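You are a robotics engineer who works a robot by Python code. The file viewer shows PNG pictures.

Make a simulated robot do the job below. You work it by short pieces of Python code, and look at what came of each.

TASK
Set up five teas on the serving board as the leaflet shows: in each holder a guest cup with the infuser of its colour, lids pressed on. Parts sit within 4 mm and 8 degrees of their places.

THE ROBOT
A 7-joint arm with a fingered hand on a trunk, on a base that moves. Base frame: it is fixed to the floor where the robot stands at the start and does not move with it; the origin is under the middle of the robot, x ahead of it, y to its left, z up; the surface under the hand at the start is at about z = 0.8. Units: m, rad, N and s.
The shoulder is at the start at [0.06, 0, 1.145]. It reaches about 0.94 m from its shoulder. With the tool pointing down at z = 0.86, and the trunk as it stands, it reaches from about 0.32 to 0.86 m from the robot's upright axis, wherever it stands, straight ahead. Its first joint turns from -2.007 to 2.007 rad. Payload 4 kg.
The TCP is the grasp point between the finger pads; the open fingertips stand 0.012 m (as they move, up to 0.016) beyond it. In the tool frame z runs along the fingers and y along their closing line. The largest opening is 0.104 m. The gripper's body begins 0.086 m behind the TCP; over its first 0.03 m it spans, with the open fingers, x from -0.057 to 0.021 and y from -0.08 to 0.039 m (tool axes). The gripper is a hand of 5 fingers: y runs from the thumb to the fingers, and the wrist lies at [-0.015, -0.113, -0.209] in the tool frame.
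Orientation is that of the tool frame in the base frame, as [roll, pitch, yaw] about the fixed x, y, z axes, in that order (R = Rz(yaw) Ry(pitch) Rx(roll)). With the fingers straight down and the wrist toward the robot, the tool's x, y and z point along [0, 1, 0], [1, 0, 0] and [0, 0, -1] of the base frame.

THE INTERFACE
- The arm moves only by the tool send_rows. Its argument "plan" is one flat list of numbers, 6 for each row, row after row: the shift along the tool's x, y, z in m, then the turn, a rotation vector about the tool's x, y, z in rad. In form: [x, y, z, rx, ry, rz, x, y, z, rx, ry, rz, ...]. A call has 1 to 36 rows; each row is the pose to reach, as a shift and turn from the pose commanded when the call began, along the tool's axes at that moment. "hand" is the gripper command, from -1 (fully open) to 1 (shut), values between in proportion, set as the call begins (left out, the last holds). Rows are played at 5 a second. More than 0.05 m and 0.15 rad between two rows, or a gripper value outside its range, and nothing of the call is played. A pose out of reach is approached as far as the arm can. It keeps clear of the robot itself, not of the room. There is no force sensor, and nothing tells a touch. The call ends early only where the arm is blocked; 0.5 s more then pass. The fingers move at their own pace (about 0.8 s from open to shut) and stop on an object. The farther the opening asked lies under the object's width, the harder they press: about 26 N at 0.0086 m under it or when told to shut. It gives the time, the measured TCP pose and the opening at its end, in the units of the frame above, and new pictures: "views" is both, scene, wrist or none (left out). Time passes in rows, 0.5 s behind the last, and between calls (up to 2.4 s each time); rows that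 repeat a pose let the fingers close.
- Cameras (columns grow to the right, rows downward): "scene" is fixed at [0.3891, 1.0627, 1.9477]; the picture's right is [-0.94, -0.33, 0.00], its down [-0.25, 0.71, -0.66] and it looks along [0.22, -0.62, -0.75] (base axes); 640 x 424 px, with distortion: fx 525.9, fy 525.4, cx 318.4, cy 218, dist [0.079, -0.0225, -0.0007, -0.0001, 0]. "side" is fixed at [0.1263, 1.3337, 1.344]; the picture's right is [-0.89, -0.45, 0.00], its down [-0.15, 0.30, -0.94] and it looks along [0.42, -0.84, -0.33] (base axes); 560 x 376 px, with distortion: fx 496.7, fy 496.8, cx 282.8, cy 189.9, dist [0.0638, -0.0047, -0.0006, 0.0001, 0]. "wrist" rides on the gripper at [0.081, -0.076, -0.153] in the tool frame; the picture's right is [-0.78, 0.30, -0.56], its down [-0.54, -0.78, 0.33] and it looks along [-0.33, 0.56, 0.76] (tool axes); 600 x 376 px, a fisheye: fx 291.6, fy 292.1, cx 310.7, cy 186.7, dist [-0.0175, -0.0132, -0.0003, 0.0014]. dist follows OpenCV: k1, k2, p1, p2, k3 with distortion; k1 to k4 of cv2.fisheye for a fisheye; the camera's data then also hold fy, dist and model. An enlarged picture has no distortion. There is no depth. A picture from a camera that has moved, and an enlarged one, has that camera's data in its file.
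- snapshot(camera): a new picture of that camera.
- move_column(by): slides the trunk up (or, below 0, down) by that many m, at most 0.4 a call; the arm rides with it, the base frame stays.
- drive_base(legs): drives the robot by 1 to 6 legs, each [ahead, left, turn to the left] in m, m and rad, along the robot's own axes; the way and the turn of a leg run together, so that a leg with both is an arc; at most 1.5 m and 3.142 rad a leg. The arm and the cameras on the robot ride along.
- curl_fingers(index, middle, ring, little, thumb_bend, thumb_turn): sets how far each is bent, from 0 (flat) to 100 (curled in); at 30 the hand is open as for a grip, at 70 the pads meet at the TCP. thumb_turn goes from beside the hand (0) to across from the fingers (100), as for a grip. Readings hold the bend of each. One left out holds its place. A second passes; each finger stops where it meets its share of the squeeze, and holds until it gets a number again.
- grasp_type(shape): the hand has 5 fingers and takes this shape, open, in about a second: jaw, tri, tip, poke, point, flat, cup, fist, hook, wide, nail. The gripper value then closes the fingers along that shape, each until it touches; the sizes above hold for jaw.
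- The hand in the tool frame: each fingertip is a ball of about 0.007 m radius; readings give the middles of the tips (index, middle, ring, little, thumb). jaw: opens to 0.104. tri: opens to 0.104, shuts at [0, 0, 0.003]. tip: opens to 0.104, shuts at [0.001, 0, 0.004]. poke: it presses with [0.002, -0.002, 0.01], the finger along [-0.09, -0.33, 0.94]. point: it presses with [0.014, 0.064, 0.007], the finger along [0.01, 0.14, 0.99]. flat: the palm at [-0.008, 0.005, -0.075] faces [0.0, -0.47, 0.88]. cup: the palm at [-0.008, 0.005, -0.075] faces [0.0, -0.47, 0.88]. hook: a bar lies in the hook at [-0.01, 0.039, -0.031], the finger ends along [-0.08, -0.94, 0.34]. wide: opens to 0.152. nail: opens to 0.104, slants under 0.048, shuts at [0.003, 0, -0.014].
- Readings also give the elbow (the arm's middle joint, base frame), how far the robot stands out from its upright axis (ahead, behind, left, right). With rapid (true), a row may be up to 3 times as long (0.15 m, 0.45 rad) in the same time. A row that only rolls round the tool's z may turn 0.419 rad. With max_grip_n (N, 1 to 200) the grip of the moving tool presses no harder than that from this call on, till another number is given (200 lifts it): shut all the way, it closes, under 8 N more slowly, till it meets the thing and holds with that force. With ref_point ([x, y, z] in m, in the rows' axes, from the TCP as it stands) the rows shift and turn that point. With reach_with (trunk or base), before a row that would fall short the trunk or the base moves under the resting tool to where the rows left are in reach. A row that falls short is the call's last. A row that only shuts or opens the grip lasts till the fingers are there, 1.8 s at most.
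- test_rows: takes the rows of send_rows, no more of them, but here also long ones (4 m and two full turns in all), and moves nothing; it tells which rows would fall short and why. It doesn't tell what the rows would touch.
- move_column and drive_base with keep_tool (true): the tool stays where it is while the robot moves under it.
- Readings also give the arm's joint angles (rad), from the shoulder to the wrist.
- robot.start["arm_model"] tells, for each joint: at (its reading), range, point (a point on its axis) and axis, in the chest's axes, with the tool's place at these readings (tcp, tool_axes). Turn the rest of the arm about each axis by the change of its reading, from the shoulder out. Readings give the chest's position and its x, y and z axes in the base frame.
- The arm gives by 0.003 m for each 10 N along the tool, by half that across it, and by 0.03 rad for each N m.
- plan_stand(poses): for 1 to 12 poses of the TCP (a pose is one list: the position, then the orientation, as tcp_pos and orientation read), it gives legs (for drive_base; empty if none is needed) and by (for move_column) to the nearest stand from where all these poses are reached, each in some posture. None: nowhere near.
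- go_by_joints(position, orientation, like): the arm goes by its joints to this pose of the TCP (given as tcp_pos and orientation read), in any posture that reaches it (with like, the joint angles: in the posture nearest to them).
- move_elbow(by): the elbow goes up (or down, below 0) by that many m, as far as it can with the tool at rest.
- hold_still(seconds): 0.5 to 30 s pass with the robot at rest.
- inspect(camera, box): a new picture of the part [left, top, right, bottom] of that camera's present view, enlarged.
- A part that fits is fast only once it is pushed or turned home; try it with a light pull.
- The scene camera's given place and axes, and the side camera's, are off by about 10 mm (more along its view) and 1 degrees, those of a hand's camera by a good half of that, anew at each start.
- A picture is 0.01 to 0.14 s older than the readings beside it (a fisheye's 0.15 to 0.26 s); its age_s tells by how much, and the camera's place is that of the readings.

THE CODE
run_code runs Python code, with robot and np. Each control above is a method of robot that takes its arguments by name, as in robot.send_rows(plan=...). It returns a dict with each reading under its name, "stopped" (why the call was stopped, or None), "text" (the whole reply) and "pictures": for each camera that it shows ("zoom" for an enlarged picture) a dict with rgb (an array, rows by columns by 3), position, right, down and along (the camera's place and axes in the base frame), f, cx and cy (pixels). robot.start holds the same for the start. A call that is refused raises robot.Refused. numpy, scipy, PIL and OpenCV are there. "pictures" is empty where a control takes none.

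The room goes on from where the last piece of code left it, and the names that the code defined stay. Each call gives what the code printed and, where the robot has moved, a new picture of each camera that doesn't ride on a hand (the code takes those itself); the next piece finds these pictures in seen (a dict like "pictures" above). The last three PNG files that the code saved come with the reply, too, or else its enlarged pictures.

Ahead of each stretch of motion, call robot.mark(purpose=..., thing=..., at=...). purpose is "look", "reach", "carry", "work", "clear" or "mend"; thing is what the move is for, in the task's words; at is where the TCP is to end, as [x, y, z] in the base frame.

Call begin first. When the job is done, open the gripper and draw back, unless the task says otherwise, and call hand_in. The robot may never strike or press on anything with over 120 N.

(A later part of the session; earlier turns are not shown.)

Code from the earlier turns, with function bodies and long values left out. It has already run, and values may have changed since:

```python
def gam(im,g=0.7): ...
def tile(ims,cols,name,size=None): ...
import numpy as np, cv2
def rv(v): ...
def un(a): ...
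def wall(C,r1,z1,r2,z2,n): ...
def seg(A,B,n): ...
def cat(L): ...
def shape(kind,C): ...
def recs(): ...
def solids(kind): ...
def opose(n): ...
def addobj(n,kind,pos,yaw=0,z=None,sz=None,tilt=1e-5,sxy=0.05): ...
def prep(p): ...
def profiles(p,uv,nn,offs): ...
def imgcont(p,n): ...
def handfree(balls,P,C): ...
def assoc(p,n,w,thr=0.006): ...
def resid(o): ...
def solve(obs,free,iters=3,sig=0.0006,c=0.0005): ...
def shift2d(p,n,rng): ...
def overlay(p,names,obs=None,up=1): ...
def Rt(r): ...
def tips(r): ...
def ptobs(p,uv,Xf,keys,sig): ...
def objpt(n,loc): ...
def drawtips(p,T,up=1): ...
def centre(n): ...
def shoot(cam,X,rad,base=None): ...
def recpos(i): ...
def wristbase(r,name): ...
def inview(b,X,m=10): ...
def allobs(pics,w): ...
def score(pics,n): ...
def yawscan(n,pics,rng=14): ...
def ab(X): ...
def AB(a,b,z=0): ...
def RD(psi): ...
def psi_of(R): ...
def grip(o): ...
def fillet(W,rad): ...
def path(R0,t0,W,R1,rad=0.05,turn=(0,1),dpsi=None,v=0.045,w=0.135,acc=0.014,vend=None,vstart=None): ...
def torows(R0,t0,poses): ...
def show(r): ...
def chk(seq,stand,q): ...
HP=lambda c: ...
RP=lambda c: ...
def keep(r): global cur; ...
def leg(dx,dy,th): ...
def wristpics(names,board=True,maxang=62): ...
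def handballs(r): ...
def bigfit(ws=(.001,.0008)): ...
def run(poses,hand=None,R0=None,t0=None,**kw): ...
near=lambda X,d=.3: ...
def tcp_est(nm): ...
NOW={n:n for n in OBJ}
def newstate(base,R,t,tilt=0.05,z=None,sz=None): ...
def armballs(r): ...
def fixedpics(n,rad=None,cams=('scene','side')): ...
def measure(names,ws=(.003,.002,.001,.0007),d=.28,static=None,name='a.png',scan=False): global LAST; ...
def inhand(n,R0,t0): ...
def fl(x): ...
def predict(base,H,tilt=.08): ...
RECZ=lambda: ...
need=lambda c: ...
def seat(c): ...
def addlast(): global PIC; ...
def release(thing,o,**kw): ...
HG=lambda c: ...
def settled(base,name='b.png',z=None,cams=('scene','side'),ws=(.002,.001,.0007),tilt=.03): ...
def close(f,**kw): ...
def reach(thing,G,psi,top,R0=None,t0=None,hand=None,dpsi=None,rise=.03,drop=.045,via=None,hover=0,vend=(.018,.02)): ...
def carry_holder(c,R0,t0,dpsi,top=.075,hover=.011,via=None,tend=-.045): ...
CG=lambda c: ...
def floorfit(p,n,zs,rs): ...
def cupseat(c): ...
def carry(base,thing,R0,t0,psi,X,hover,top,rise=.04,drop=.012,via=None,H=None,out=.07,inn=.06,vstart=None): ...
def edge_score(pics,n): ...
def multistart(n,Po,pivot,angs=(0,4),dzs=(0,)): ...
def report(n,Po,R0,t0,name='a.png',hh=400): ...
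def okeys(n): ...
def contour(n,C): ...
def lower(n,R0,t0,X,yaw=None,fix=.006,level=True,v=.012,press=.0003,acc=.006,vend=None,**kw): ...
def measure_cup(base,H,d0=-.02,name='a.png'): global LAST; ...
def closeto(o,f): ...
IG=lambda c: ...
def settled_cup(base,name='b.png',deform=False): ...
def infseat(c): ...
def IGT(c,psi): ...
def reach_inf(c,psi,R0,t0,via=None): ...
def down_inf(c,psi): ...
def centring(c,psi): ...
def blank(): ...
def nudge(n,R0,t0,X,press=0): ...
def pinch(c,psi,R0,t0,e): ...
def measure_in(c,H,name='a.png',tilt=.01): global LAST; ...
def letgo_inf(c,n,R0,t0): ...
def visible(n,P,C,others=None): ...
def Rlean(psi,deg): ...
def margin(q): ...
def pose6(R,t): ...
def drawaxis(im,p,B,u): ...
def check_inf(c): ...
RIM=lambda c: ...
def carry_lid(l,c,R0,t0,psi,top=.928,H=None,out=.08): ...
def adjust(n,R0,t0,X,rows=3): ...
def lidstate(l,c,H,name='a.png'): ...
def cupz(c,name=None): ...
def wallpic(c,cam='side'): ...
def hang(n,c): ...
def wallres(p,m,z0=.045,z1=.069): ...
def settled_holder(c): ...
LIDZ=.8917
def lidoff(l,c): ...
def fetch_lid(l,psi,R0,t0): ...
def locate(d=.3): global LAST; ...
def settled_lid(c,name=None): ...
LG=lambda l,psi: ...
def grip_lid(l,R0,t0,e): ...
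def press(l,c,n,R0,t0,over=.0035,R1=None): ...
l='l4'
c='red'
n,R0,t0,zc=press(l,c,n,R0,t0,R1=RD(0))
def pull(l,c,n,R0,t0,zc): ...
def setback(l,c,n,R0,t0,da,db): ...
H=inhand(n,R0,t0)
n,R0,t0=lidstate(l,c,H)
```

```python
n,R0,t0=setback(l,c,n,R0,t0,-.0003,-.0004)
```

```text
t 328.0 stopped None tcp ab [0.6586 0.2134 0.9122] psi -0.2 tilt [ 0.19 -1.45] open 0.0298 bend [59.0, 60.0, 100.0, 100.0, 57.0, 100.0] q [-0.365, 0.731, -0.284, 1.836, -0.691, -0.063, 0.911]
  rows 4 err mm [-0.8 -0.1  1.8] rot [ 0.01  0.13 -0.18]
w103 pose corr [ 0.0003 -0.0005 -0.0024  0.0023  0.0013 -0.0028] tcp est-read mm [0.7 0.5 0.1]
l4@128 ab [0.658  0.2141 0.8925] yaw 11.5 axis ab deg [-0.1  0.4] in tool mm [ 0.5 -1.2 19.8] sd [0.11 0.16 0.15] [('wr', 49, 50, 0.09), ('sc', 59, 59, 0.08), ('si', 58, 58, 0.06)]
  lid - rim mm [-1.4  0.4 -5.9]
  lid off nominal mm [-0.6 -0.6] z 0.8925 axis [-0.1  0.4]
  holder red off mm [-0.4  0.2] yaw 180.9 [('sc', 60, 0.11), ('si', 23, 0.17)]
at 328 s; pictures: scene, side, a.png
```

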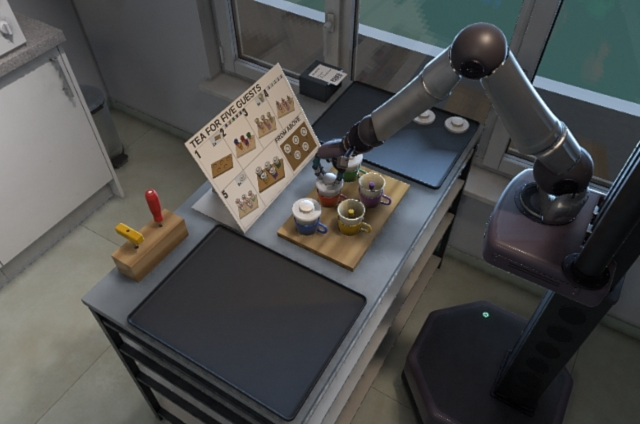

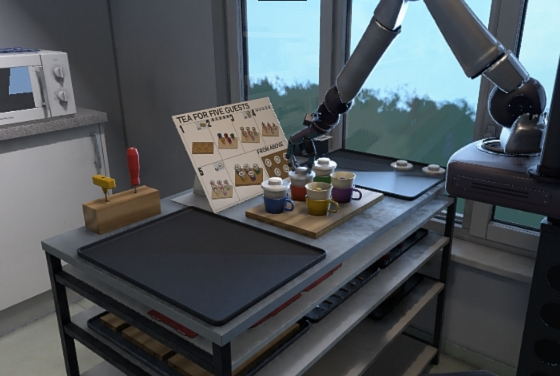

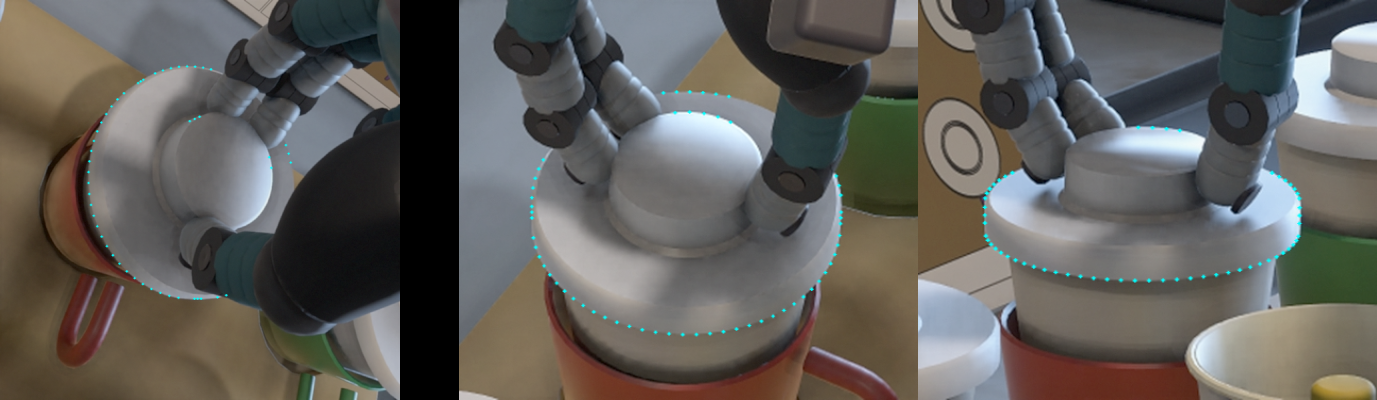

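```python
release('lid',.058)
l='l3'
R0,t0,e=fetch_lid(l,-30,R0,t0)
Po=settled_lid('red'); Po=settled_holder('red')
ims=[gam(shoot(cam,opose(NOW[l])[1]+[0,0,.015],.055)['rgb']) for cam in ('scene','side')]
tile(ims,2,'a.png')
```

```text
t 329.4 stopped None tcp ab [0.6601 0.2124 0.9104] psi -0.1 tilt [-0.07 -1.57] open 0.0593 bend [47.0, 48.0, 95.0, 96.0, 47.0, 100.0] q [-0.368, 0.735, -0.288, 1.836, -0.689, -0.065, 0.911]
t 334.0 stopped None tcp ab [ 0.5841 -0.2973  0.8438] psi -30.3 tilt [ 0.03 -0.1 ] open 0.0587 bend [48.0, 48.0, 95.0, 96.0, 47.0, 100.0] q [1.133, 1.11, 0.461, 1.388, -0.874, 0.141, 0.321]
  rows 17 err mm [-0.8 -1.  -0.5] rot [-0.1  -0.03 -0.25]
w104 tcp est [ 0.5835 -0.2969  0.8442] est-read mm [-0.6  0.4  0.4] 1
t 335.2 stopped None tcp ab [ 0.5844 -0.2964  0.8267] psi -30.3 tilt [ 0.03 -0.1 ] open 0.0587 bend [48.0, 48.0, 95.0, 96.0, 47.0, 100.0] q [1.101, 1.141, 0.417, 1.374, -0.871, 0.105, 0.335]
  rows 4 err mm [-0.3 -0.2  0.4] rot [-0.1  -0.03 -0.25]
w105 tcp est [ 0.5851 -0.2951  0.8257] est-read mm [ 1.   1.1 -1. ] 1
off [-1.1  0.1 -0.6]
  lid off nominal mm [-0.4 -0.9] z 0.8924 axis [ 0.1 -0.1]
    [('sc', 97, 0.07), ('si', 86, 0.12)]
  holder red off mm [-0.4  0.2] yaw 180.9 [('sc', 60, 0.12), ('si', 23, 0.22)]
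at 335 s; pictures: scene, side, a.png
```

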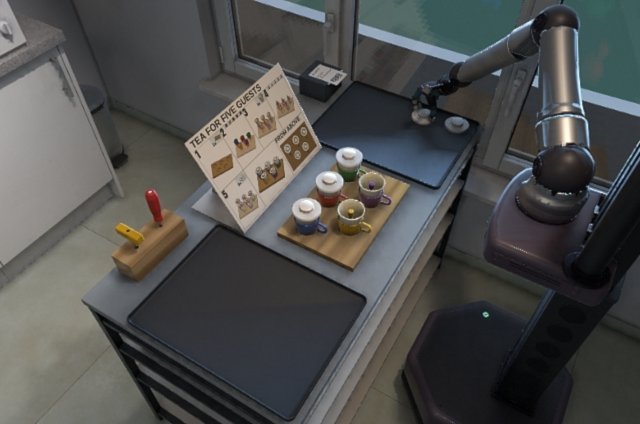

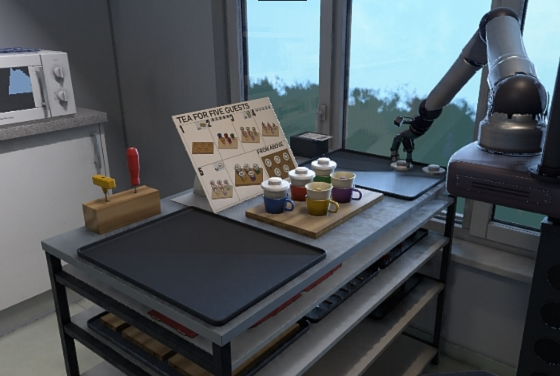

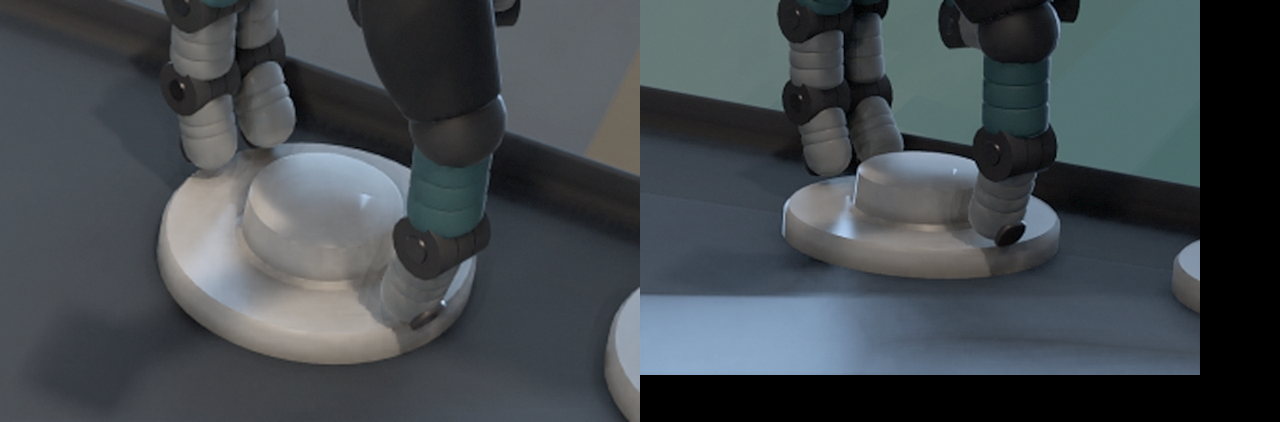

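```python
n,R0,t0=grip_lid(l,R0,t0,e)
```

```text
t 337.3 stopped None tcp ab [ 0.5846 -0.2962  0.8269] psi -30.3 tilt [ 0.03 -0.1 ] open 0.0307 bend [59.0, 59.0, 98.0, 100.0, 56.0, 100.0] q [1.101, 1.141, 0.417, 1.374, -0.871, 0.103, 0.337]
  tips [[0.0084, 0.0208, 0.0038], [-0.0081, 0.0211, 0.0035], [0.0002, -0.026, 0.0028]]
w106 pose corr [-0.0008 -0.0001 -0.0007  0.      0.0007 -0.0002] tcp est-read mm [ 0.6  1.7 -2.8]
l3@133 ab [ 0.583  -0.295   0.8067] yaw 12.1 axis ab deg [ 0.8 -0.2] in tool mm [-1.4 -1.3 17.4] sd [0.11 0.34 0.19] [('wr', 50, 51, 0.1), ('sc', 59, 61, 0.07), ('si', 63, 63, 0.1)]
at 337 s; pictures: scene, side, a.png
```

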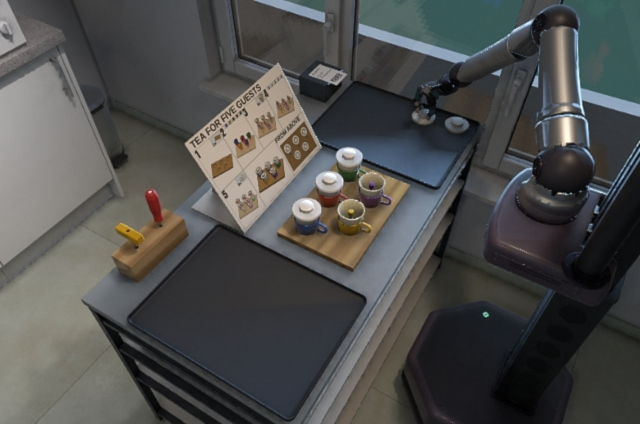

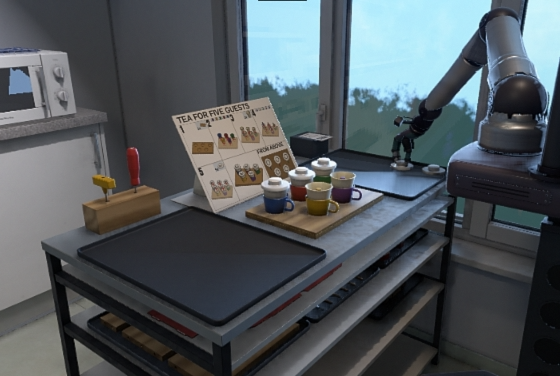

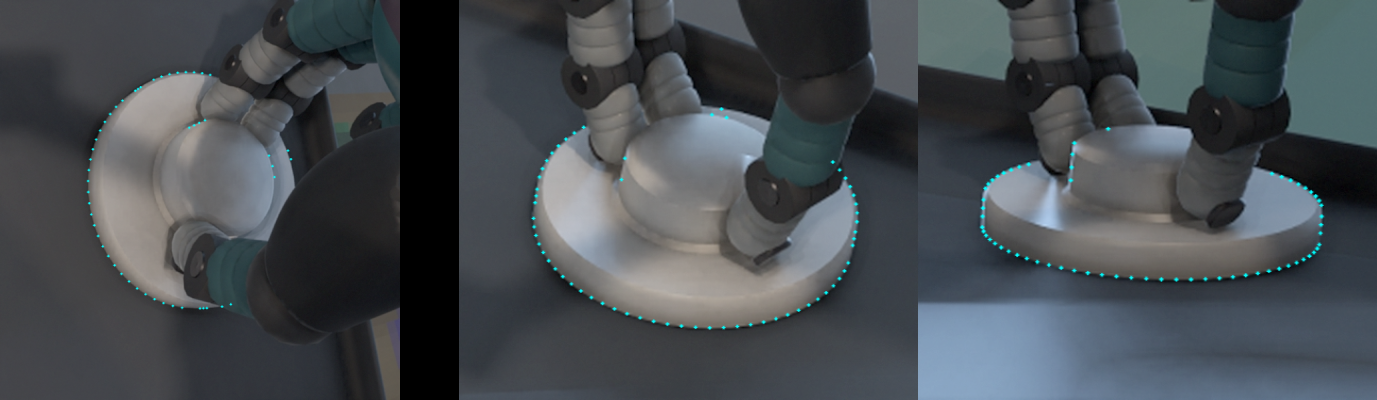

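```python
c='purple'
H=(R0.T,np.array([-.0010,-.0013,.0195]))
H=carry_lid(l,c,R0,t0,0,top=.925,H=H,out=.10)
n,R0,t0=lidstate(l,c,H)
print(ab(RIM(c)-seat(c))*1e3)
```

```text
t 341.8 stopped None tcp ab [0.5577 0.153  0.9262] psi -0.0 tilt [0.19 0.19] open 0.0306 bend [59.0, 59.0, 100.0, 100.0, 56.0, 100.0] q [-0.138, 0.511, -0.173, 2.192, -0.374, -0.222, 0.408]
  rows 16 err mm [ 0.7 -1.9  1.9] rot [ 0.19 -0.19 -0.  ]
w107 pose corr [-0.0003 -0.0002 -0.0002 -0.0008 -0.002  -0.0002] tcp est-read mm [0.8 2.6 0.3]
l3@134 ab [0.5565 0.1535 0.9075] yaw 42.1 axis ab deg [0.7 0.9] in tool mm [-2.2 -1.5 19. ] sd [0.11 0.18 0.16] [('wr', 51, 52, 0.25), ('sc', 60, 61, 0.07), ('si', 59, 59, 0.07)]
  lid - rim mm [ 1.2 -0.2  9.2]
[[-0.7217 -1.1575 81.8693]]
at 342 s; pictures: scene, side, a.png
```

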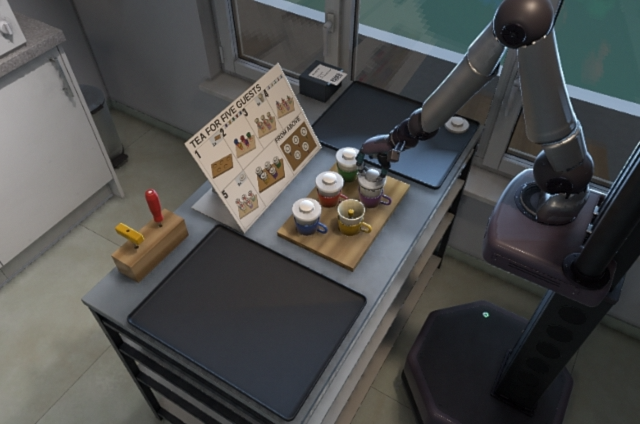

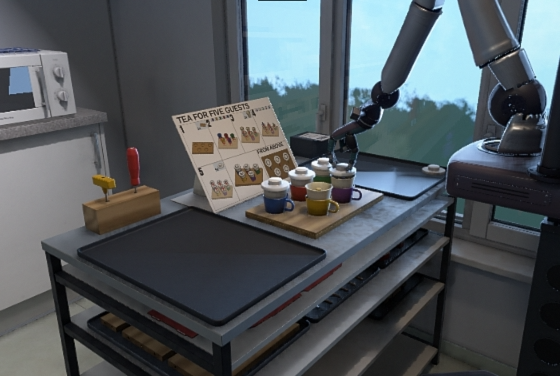

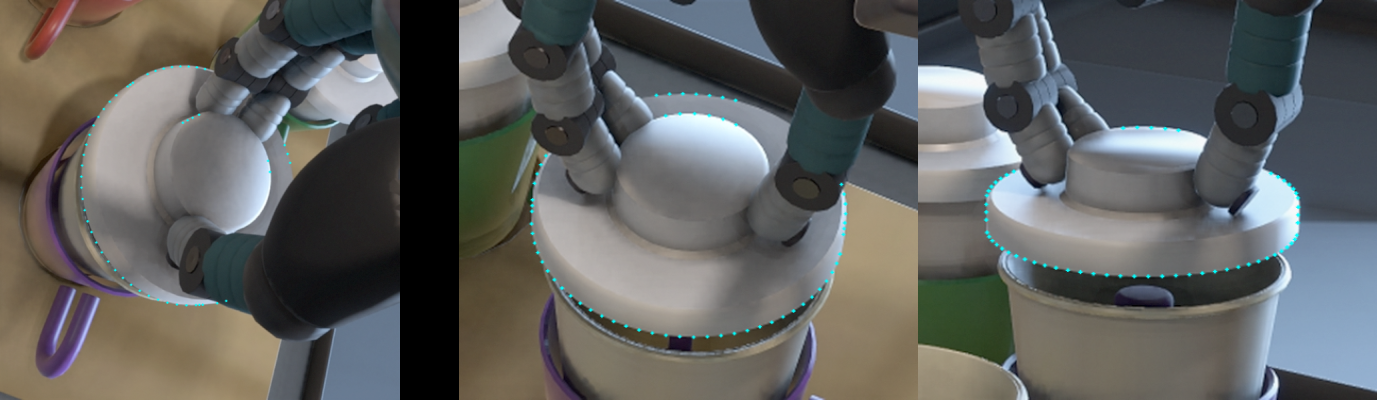

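```python
H=inhand(n,R0,t0); adjust(n,R0,t0,RIM(c)+[0,0,.002]); n,R0,t0=lidstate(l,c,H)
```

```text
t 342.9 stopped None tcp ab [0.558  0.1533 0.9203] psi -0.3 tilt [1.16 0.57] open 0.0306 bend [59.0, 59.0, 100.0, 100.0, 56.0, 100.0] q [-0.15, 0.536, -0.201, 2.203, -0.396, -0.278, 0.436]
  rows 3 err mm [ 0.9 -2.5  0.9] rot [-0.28 -0.06 -0.42]
w108 pose corr [-0.0004  0.0005 -0.0006 -0.0005 -0.0001 -0.0003] tcp est-read mm [-0.5  0.5 -0.7]
l3@135 ab [0.556  0.1521 0.9011] yaw 41.6 axis ab deg [-0.   0.3] in tool mm [-1.8 -1.7 18.4] sd [0.11 0.18 0.16] [('wr', 50, 52, 0.13), ('sc', 62, 62, 0.08), ('si', 59, 59, 0.09)]
  lid - rim mm [ 0.6 -1.6  2.8]
at 343 s; pictures: scene, side, a.png
```

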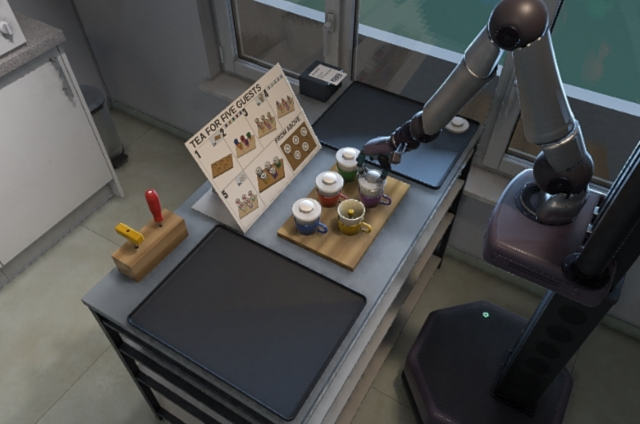

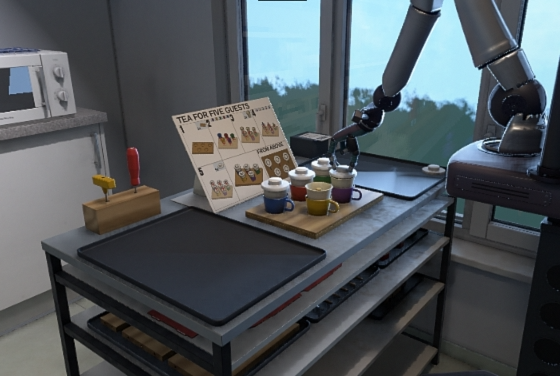

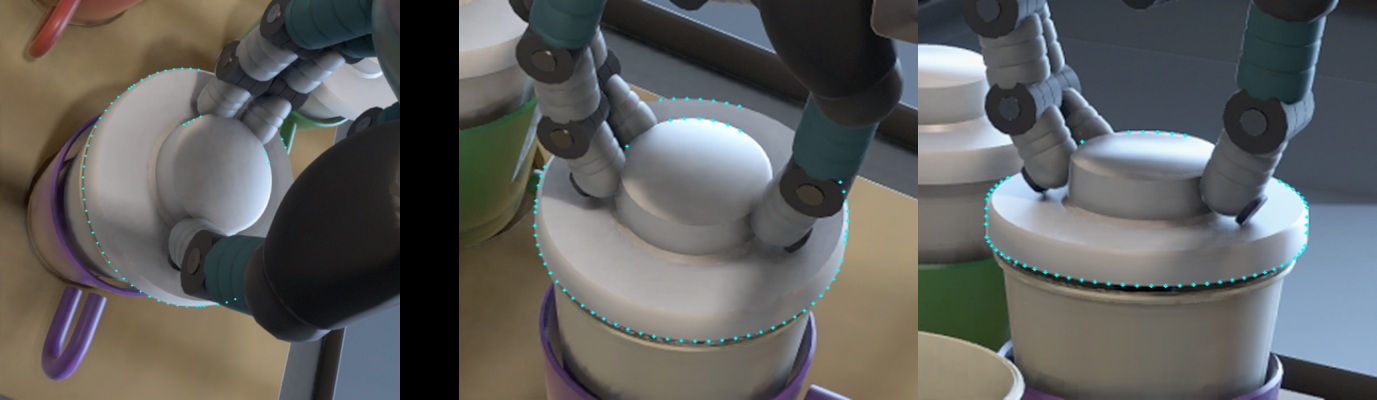

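```python
n,R0,t0,zc=press(l,c,n,R0,t0,R1=RD(0),over=.004); lidoff(l,c); Po=settled_holder(c)
```

```text
t 344.7 stopped None tcp ab [0.5584 0.1535 0.9095] psi -0.4 tilt [0.18 0.14] open 0.0318 bend [60.0, 60.0, 100.0, 100.0, 56.0, 100.0] q [-0.18, 0.571, -0.218, 2.187, -0.367, -0.272, 0.428]
  rows 8 err mm [ 0.9 -1.6  3.3] rot [ 0.14 -0.18 -0.4 ]
w109 pose corr [-0.001  -0.0004 -0.0005 -0.0007 -0.0018 -0.0021] tcp est-read mm [-0.3  1.6  0.2]
l3@136 ab [0.5561 0.1533 0.8916] yaw 11.7 axis ab deg [-0.1 -0.1] in tool mm [-1.8 -1.8 18.1] sd [0.11 0.18 0.16] [('wr', 50, 52, 0.14), ('sc', 61, 62, 0.13), ('si', 60, 60, 0.08)]
  lid - rim mm [ 0.7 -0.5 -6.7]
  give mm 3.5
  lid off nominal mm [ 0.  -1.6] z 0.8916 axis [-0.1 -0.1]
  holder purple off mm [-0.6 -0.4] yaw 181.0 [('sc', 79, 0.16), ('si', 69, 0.17)]
at 345 s; pictures: scene, side, a.png
```

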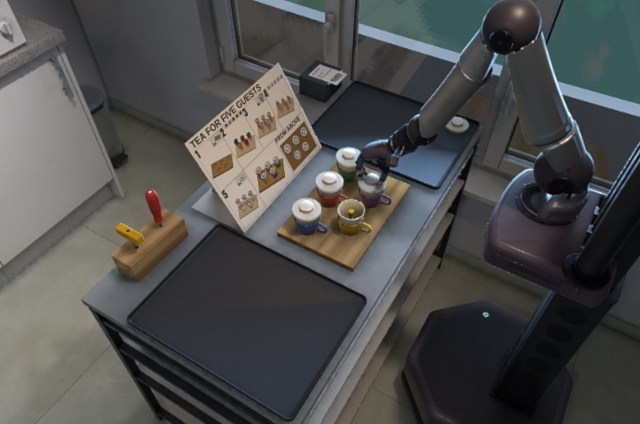

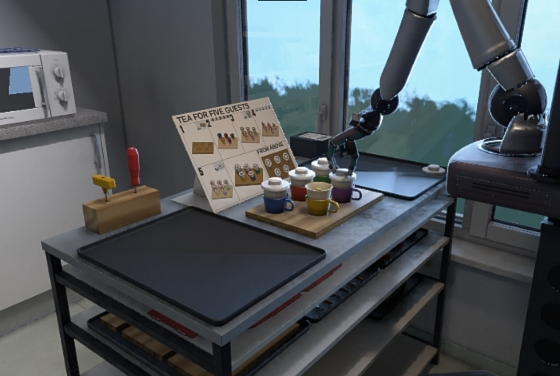

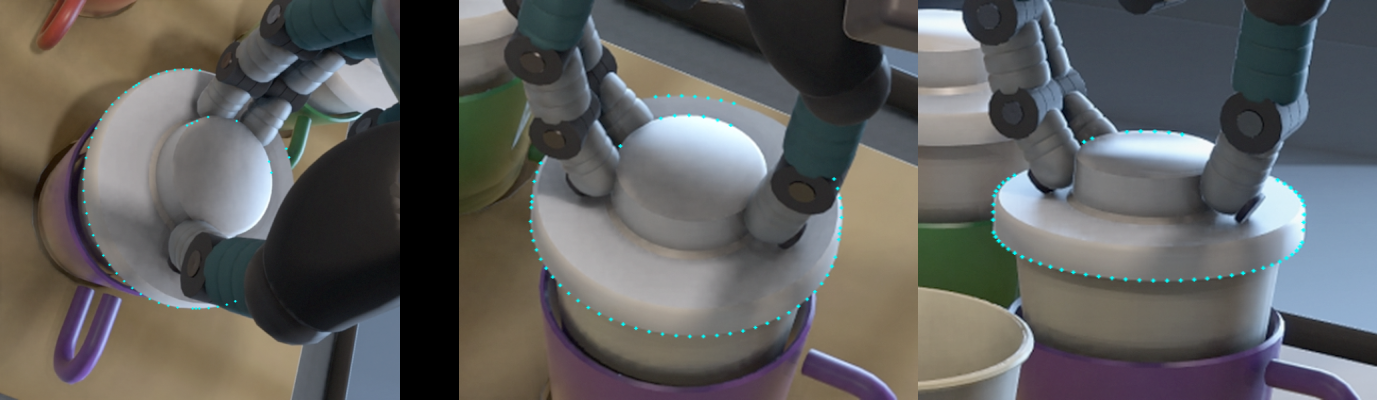

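```python
def pull(l,c,n,R0,t0,zc,lift=.008):
    H=inhand(n,R0,t0); up=(t0[2]-zc)+lift
    robot.mark(purpose='work',thing='lid',at=fl(np.r_[t0[:2],zc+up]))
    run([(R0,t0+[0,0,up*f]) for f in (.27,.55,.82,1)],R0=R0,t0=t0)
    n,R0,t0=lidstate(l,c,H); lidoff(l,c); cupz(c,'b.png'); return n,R0,t0
n,R0,t0=pull(l,c,n,R0,t0,zc)
```

```text
t 346.0 stopped None tcp ab [0.5578 0.1551 0.9164] psi -0.4 tilt [-0.12  0.14] open 0.0311 bend [60.0, 59.0, 100.0, 100.0, 56.0, 100.0] q [-0.176, 0.541, -0.211, 2.19, -0.372, -0.246, 0.429]
  rows 4 err mm [ 0.   0.1 -4.8] rot [-0.01  0.29 -0.08]
w110 pose corr [-0.0002 -0.0003  0.0005  0.0004 -0.0019 -0.0003] tcp est-read mm [-0.6  0.9 -0.1]
l3@138 ab [0.5553 0.1547 0.8985] yaw 11.6 axis ab deg [ 0.5 -1.5] in tool mm [-1.2 -1.6 17.8] sd [0.1  0.17 0.15] [('wr', 50, 52, 0.07), ('sc', 62, 62, 0.11), ('si', 60, 60, 0.08)]
  lid - rim mm [0.  1.  0.1]
  lid off nominal mm [-0.7 -0.2] z 0.8985 axis [ 0.5 -1.5]
  cup wall [('scene', array([-1.12, -0.32]), 'rise mm', np.float64(5.2)), ('side', array([-1.41, -0.28]), 'rise mm', np.float64(6.2))]
at 346 s; pictures: scene, side, a.png, b.png
```

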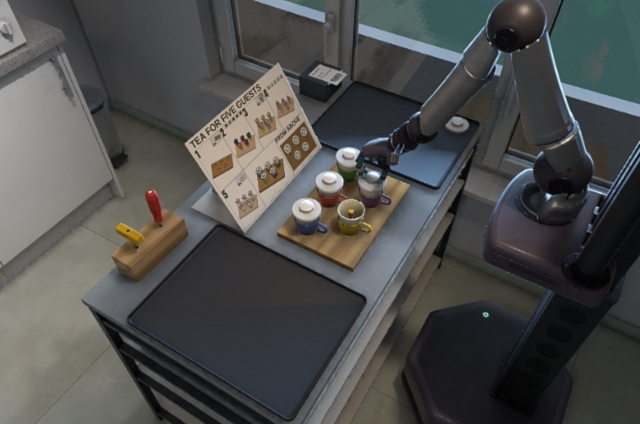

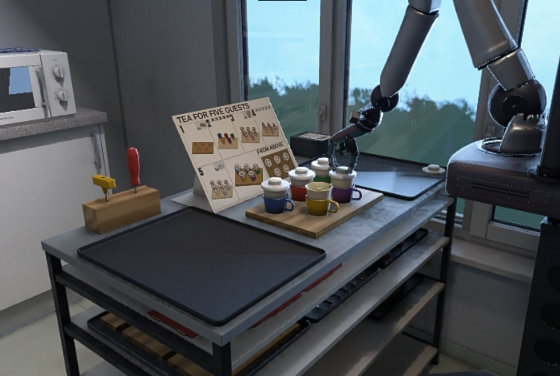

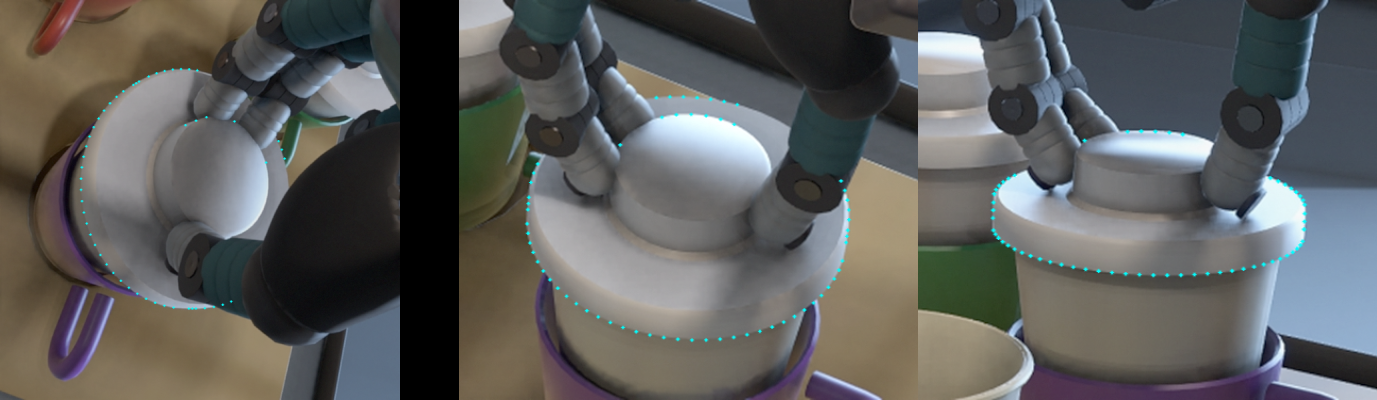

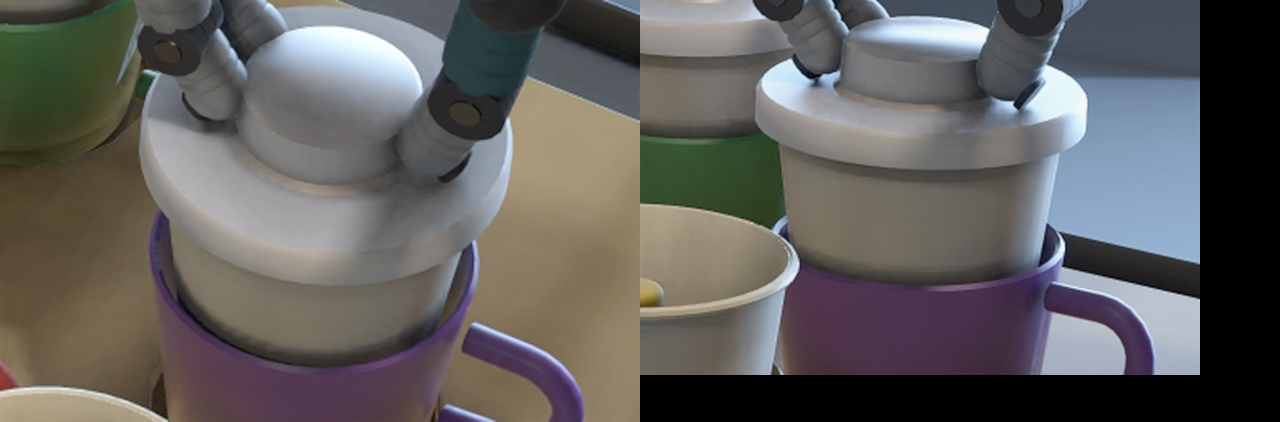

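```python
n,R0,t0=setback(l,c,n,R0,t0,-.0002,-.0001)
```

```text
t 347.0 stopped None tcp ab [0.5588 0.1558 0.9117] psi -0.5 tilt [ 0.29 -1.24] open 0.0311 bend [60.0, 59.0, 100.0, 100.0, 56.0, 100.0] q [-0.248, 0.571, -0.272, 2.196, -0.316, -0.279, 0.4]
  rows 4 err mm [ 1.3 -1.   2.5] rot [ 0.24 -0.17 -0.29]
w111 pose corr [-0.0006 -0.0006 -0.0012 -0.0006  0.0002 -0.0033] tcp est-read mm [-1.2  1.3  0. ]
l3@140 ab [0.5561 0.1549 0.8922] yaw 11.3 axis ab deg [-0.1 -0.3] in tool mm [-1.5 -1.4 19.5] sd [0.11 0.18 0.16] [('wr', 47, 49, 0.16), ('sc', 60, 61, 0.06), ('si', 60, 60, 0.07)]
  lid - rim mm [ 0.8  1.2 -6.1]
  lid off nominal mm [0.1 0. ] z 0.8922 axis [-0.1 -0.3]
  holder purple off mm [-0.3 -0.5] yaw 181.1 [('sc', 79, 0.2), ('si', 68, 0.19)]
at 347 s; pictures: scene, side, a.png
```

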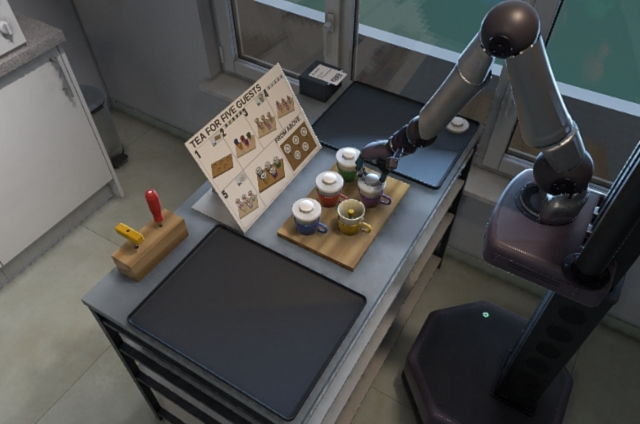

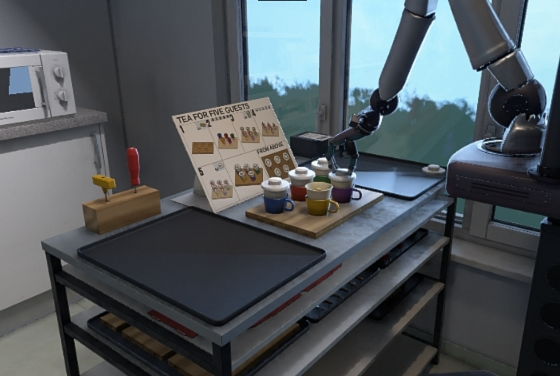

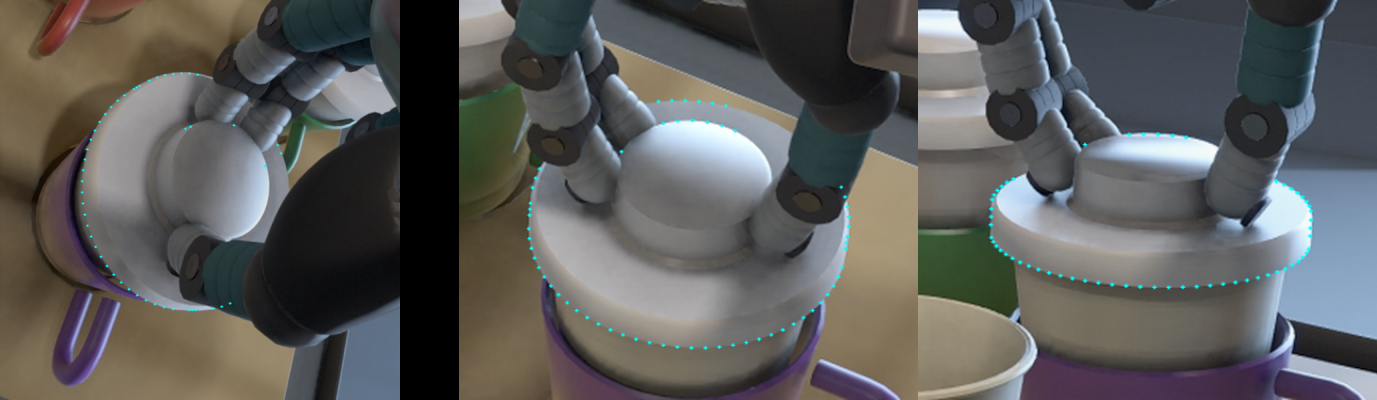

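```python
release('lid',.058)
l='l5'
R0,t0,e=fetch_lid(l,-35,R0,t0)
Po=settled_lid('purple'); Po=settled_holder('purple')
ims=[gam(shoot(cam,opose(NOW[l])[1]+[0,0,.015],.055)['rgb']) for cam in ('scene','side')]
tile(ims,2,'a.png')
```

```text
t 348.5 stopped None tcp ab [0.5586 0.1557 0.9112] psi -0.5 tilt [ 0.23 -1.23] open 0.058 bend [48.0, 47.0, 96.0, 97.0, 48.0, 100.0] q [-0.25, 0.572, -0.272, 2.196, -0.314, -0.281, 0.4]
t 353.0 stopped None tcp ab [ 0.4709 -0.3152  0.8449] psi -35.2 tilt [-0.07 -0.01] open 0.0579 bend [48.0, 47.0, 95.0, 96.0, 48.0, 100.0] q [1.292, 0.99, 0.367, 1.625, -1.143, -0.023, 0.588]
  rows 17 err mm [-1.3 -3.4  0.6] rot [-0.01  0.07 -0.18]
w112 tcp est [ 0.4713 -0.3143  0.8439] est-read mm [ 0.6  0.7 -1. ] 1
t 354.1 stopped None tcp ab [ 0.4717 -0.3112  0.8257] psi -35.2 tilt [-0.02  0.02] open 0.0579 bend [48.0, 47.0, 95.0, 96.0, 48.0, 100.0] q [1.18, 1.004, 0.218, 1.625, -1.131, -0.124, 0.656]
  rows 4 err mm [ 0.4  0.3 -0.6] rot [ 0.02  0.02 -0.18]
w113 tcp est [ 0.4715 -0.3094  0.8274] est-read mm [0.1 1.8 1.7] 1
off [-1.8  1.2  1.1]
  lid off nominal mm [0.2 0. ] z 0.8922 axis [ 0.  -0.1]
    [('sc', 96, 0.07), ('si', 85, 0.09)]
  holder purple off mm [-0.3 -0.4] yaw 181.2 [('sc', 79, 0.2), ('si', 69, 0.19)]
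at 354 s; pictures: scene, side, a.png
```

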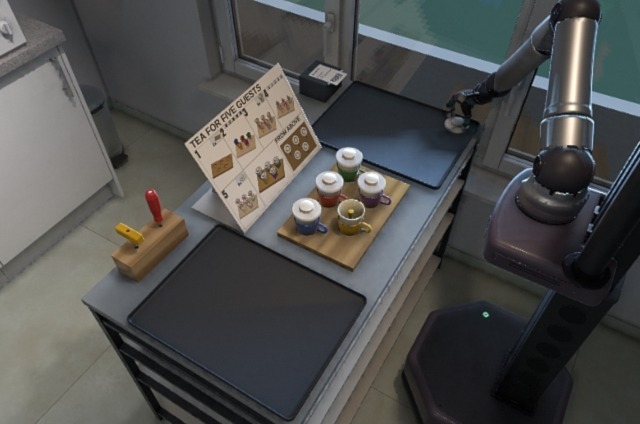

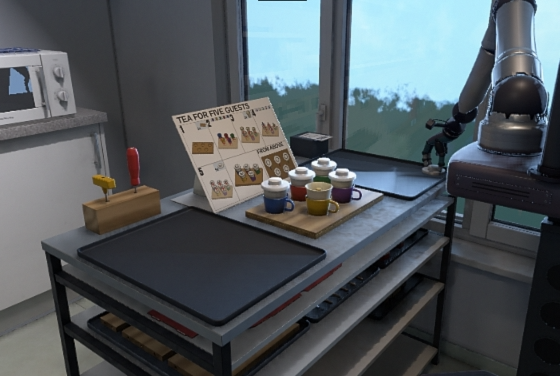

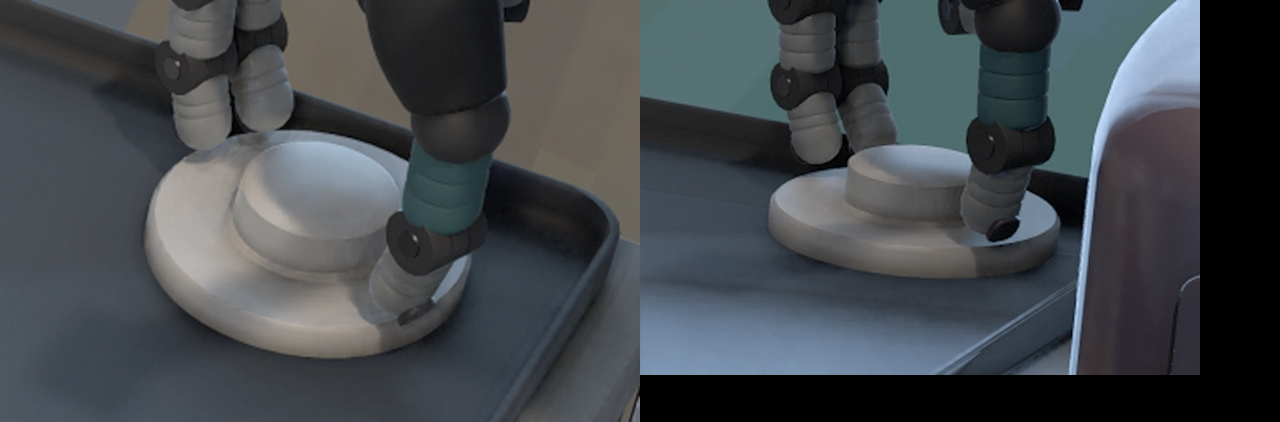

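```python
n,R0,t0=grip_lid(l,R0,t0,e)
```

```text
t 355.7 stopped None tcp ab [ 0.4713 -0.3113  0.8257] psi -35.2 tilt [-0.07 -0.01] open 0.0322 bend [58.0, 58.0, 97.0, 98.0, 57.0, 100.0] q [1.18, 1.002, 0.216, 1.625, -1.129, -0.126, 0.654]
  tips [[0.0087, 0.0222, 0.0037], [-0.008, 0.0232, 0.0037], [-0.0003, -0.0251, 0.0023]]
w114 pose corr [-0.0001 -0.0012  0.0001 -0.0012  0.     -0.0001] tcp est-read mm [0.9 1.4 0.5]
l5@145 ab [ 0.4696 -0.311   0.8062] yaw 12.1 axis ab deg [ 0.3 -0.2] in tool mm [-2.4 -1.2 19.9] sd [0.1  0.34 0.18] [('wr', 50, 53, 0.05), ('sc', 62, 63, 0.08), ('si', 67, 67, 0.08)]
at 356 s; pictures: scene, side, a.png
```

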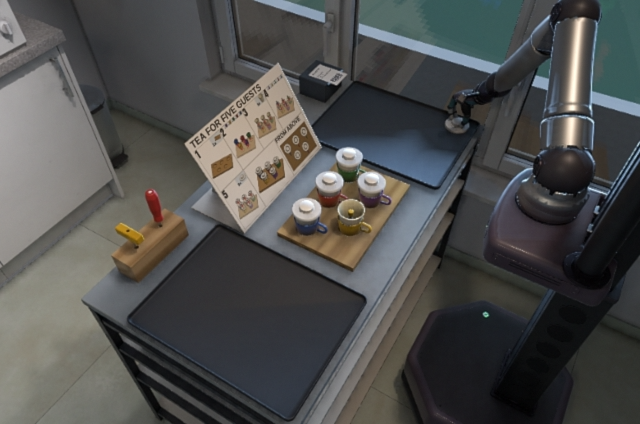

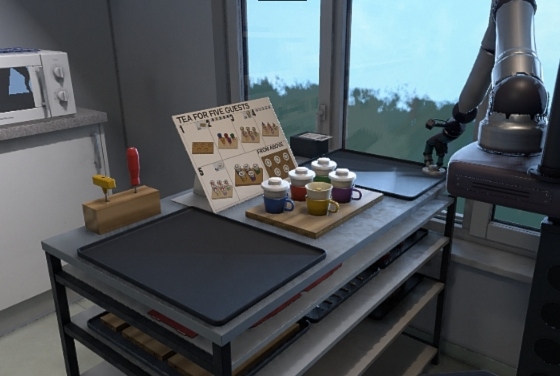

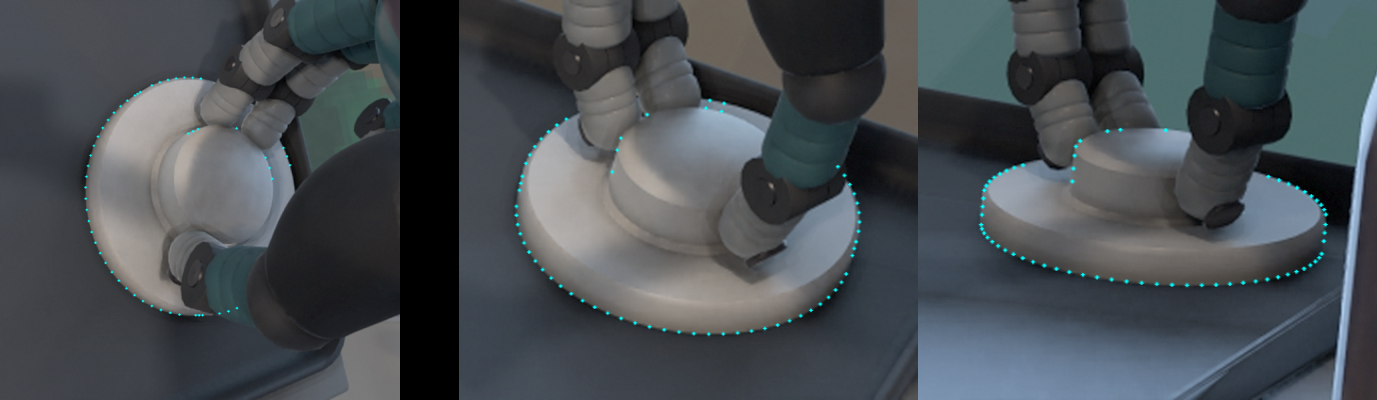

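```python
c='yellow'
H=(R0.T,np.array([-.0022,-.0013,.0198]))
H=carry_lid(l,c,R0,t0,5,top=.93,H=H,out=.10)
n,R0,t0=lidstate(l,c,H)
print(ab(RIM(c)-seat(c))*1e3)
```

```text
t 360.9 stopped None tcp ab [0.5579 0.2739 0.9239] psi 4.5 tilt [ 0.   -0.23] open 0.0303 bend [59.0, 58.0, 100.0, 100.0, 57.0, 100.0] q [-0.649, 0.571, -0.375, 2.133, -0.077, -0.155, 0.393]
  rows 19 err mm [ 1.  -2.9 -0.7] rot [-0.23 -0.   -0.47]
w115 pose corr [-0.0013 -0.0003 -0.0006  0.0007  0.0003 -0.0008] tcp est-read mm [-0.4  2.5 -0.3]
l5@146 ab [0.5564 0.2733 0.9038] yaw 51.6 axis ab deg [ 0.6 -0.9] in tool mm [-2.8 -1.  19.8] sd [0.12 0.2  0.17] [('wr', 48, 50, 0.35), ('sc', 59, 60, 0.17), ('si', 61, 61, 0.08)]
  lid - rim mm [ 1.1 -0.9  5.4]
[[-0.796  -0.3262 81.8866]]
at 361 s; pictures: scene, side, a.png
```

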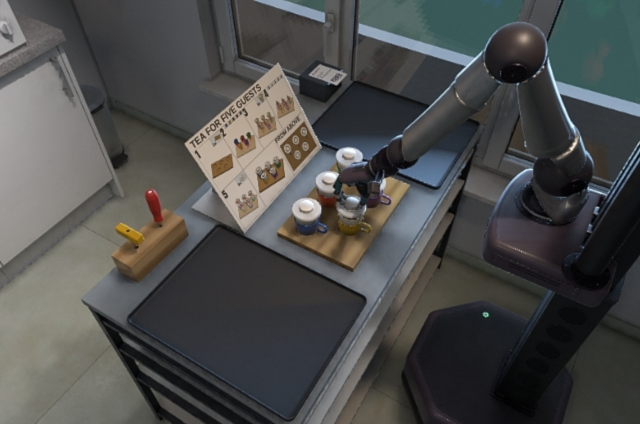

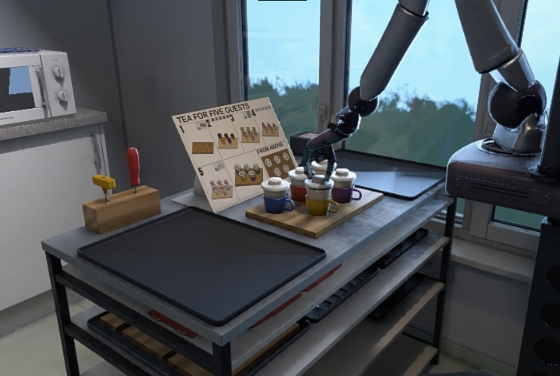

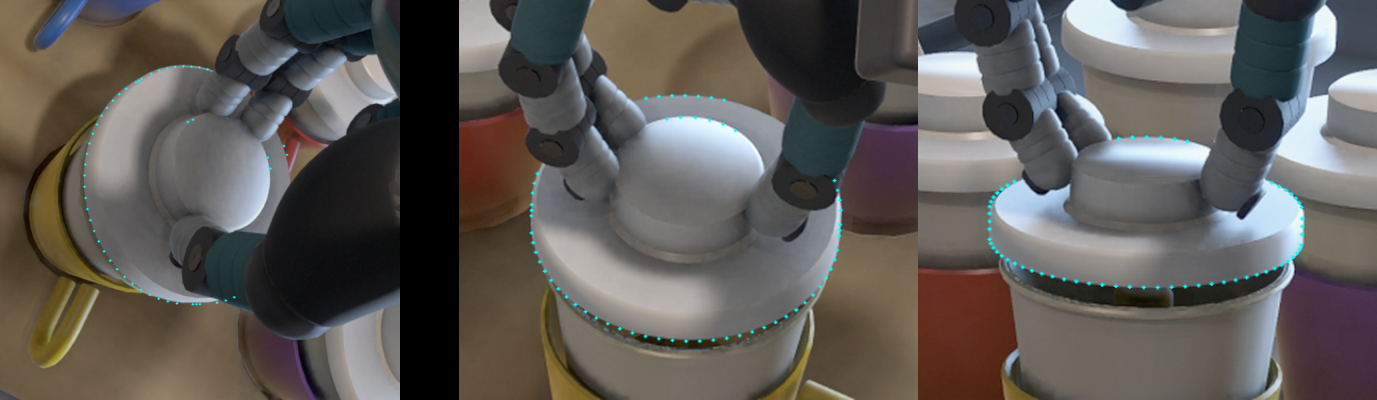

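```python
def press2(l,c,n,R0,t0,over=.004):
    robot.mark(purpose='work',thing='lid',at=fl(np.r_[t0[:2],.9102]))
    R,t=opose(n); d=(RIM(c)-t)*[.9,.9,0]; dz=t0[2]-(.9102-over); k=int(np.ceil(dz/.002)); ps=[]
    w=np.cross(R[:,2],[0,0,1])*.7
    for i in range(1,k+1):
        z=dz*i/k; f=min(1,i/2); dR=rv(w*f); ps.append((dR@R0,t+d*f-[0,0,z]+dR@(t0-t)))
    run(ps+[ps[-1]],R0=R0,t0=t0); H=(ps[-1][0].T,ps[-1][0].T@(np.r_[(t+d)[:2],0]-np.r_[ps[-1][1][:2],.0185]))
    n,R0,t0=lidstate(l,c,H); print('  give mm',round((t0[2]-ps[-1][1][2])*1e3,1)); return n,R0,t0,ps[-1][1][2]
n,R0,t0,zc=press2(l,c,n,R0,t0); lidoff(l,c); Po=settled_holder(c)
```

```text
t 363.0 stopped None tcp ab [0.5578 0.2767 0.9102] psi 4.6 tilt [ 0.35 -0.68] open 0.0311 bend [59.0, 59.0, 100.0, 100.0, 57.0, 100.0] q [-0.668, 0.62, -0.387, 2.129, -0.056, -0.197, 0.394]
  rows 10 err mm [ 1.8 -1.   4. ] rot [ 0.18 -0.03 -0.13]
w116 pose corr [ 0.0002  0.0003 -0.0007  0.001  -0.0012 -0.0005] tcp est-read mm [-0.7  0.5  0.4]
l5@147 ab [0.5564 0.2742 0.8917] yaw 11.9 axis ab deg [ 0.3 -0.2] in tool mm [-2.6 -1.  19. ] sd [0.11 0.16 0.16] [('wr', 47, 49, 0.07), ('sc', 60, 61, 0.08), ('si', 60, 60, 0.08)]
  lid - rim mm [ 1.2 -0.  -6.7]
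  give mm 4.5
  lid off nominal mm [ 0.4 -0.3] z 0.8917 axis [ 0.3 -0.2]
  holder yellow off mm [0.1 0.1] yaw 180.8 [('sc', 82, 0.11), ('si', 85, 0.16)]
at 363 s; pictures: scene, side, a.png
```

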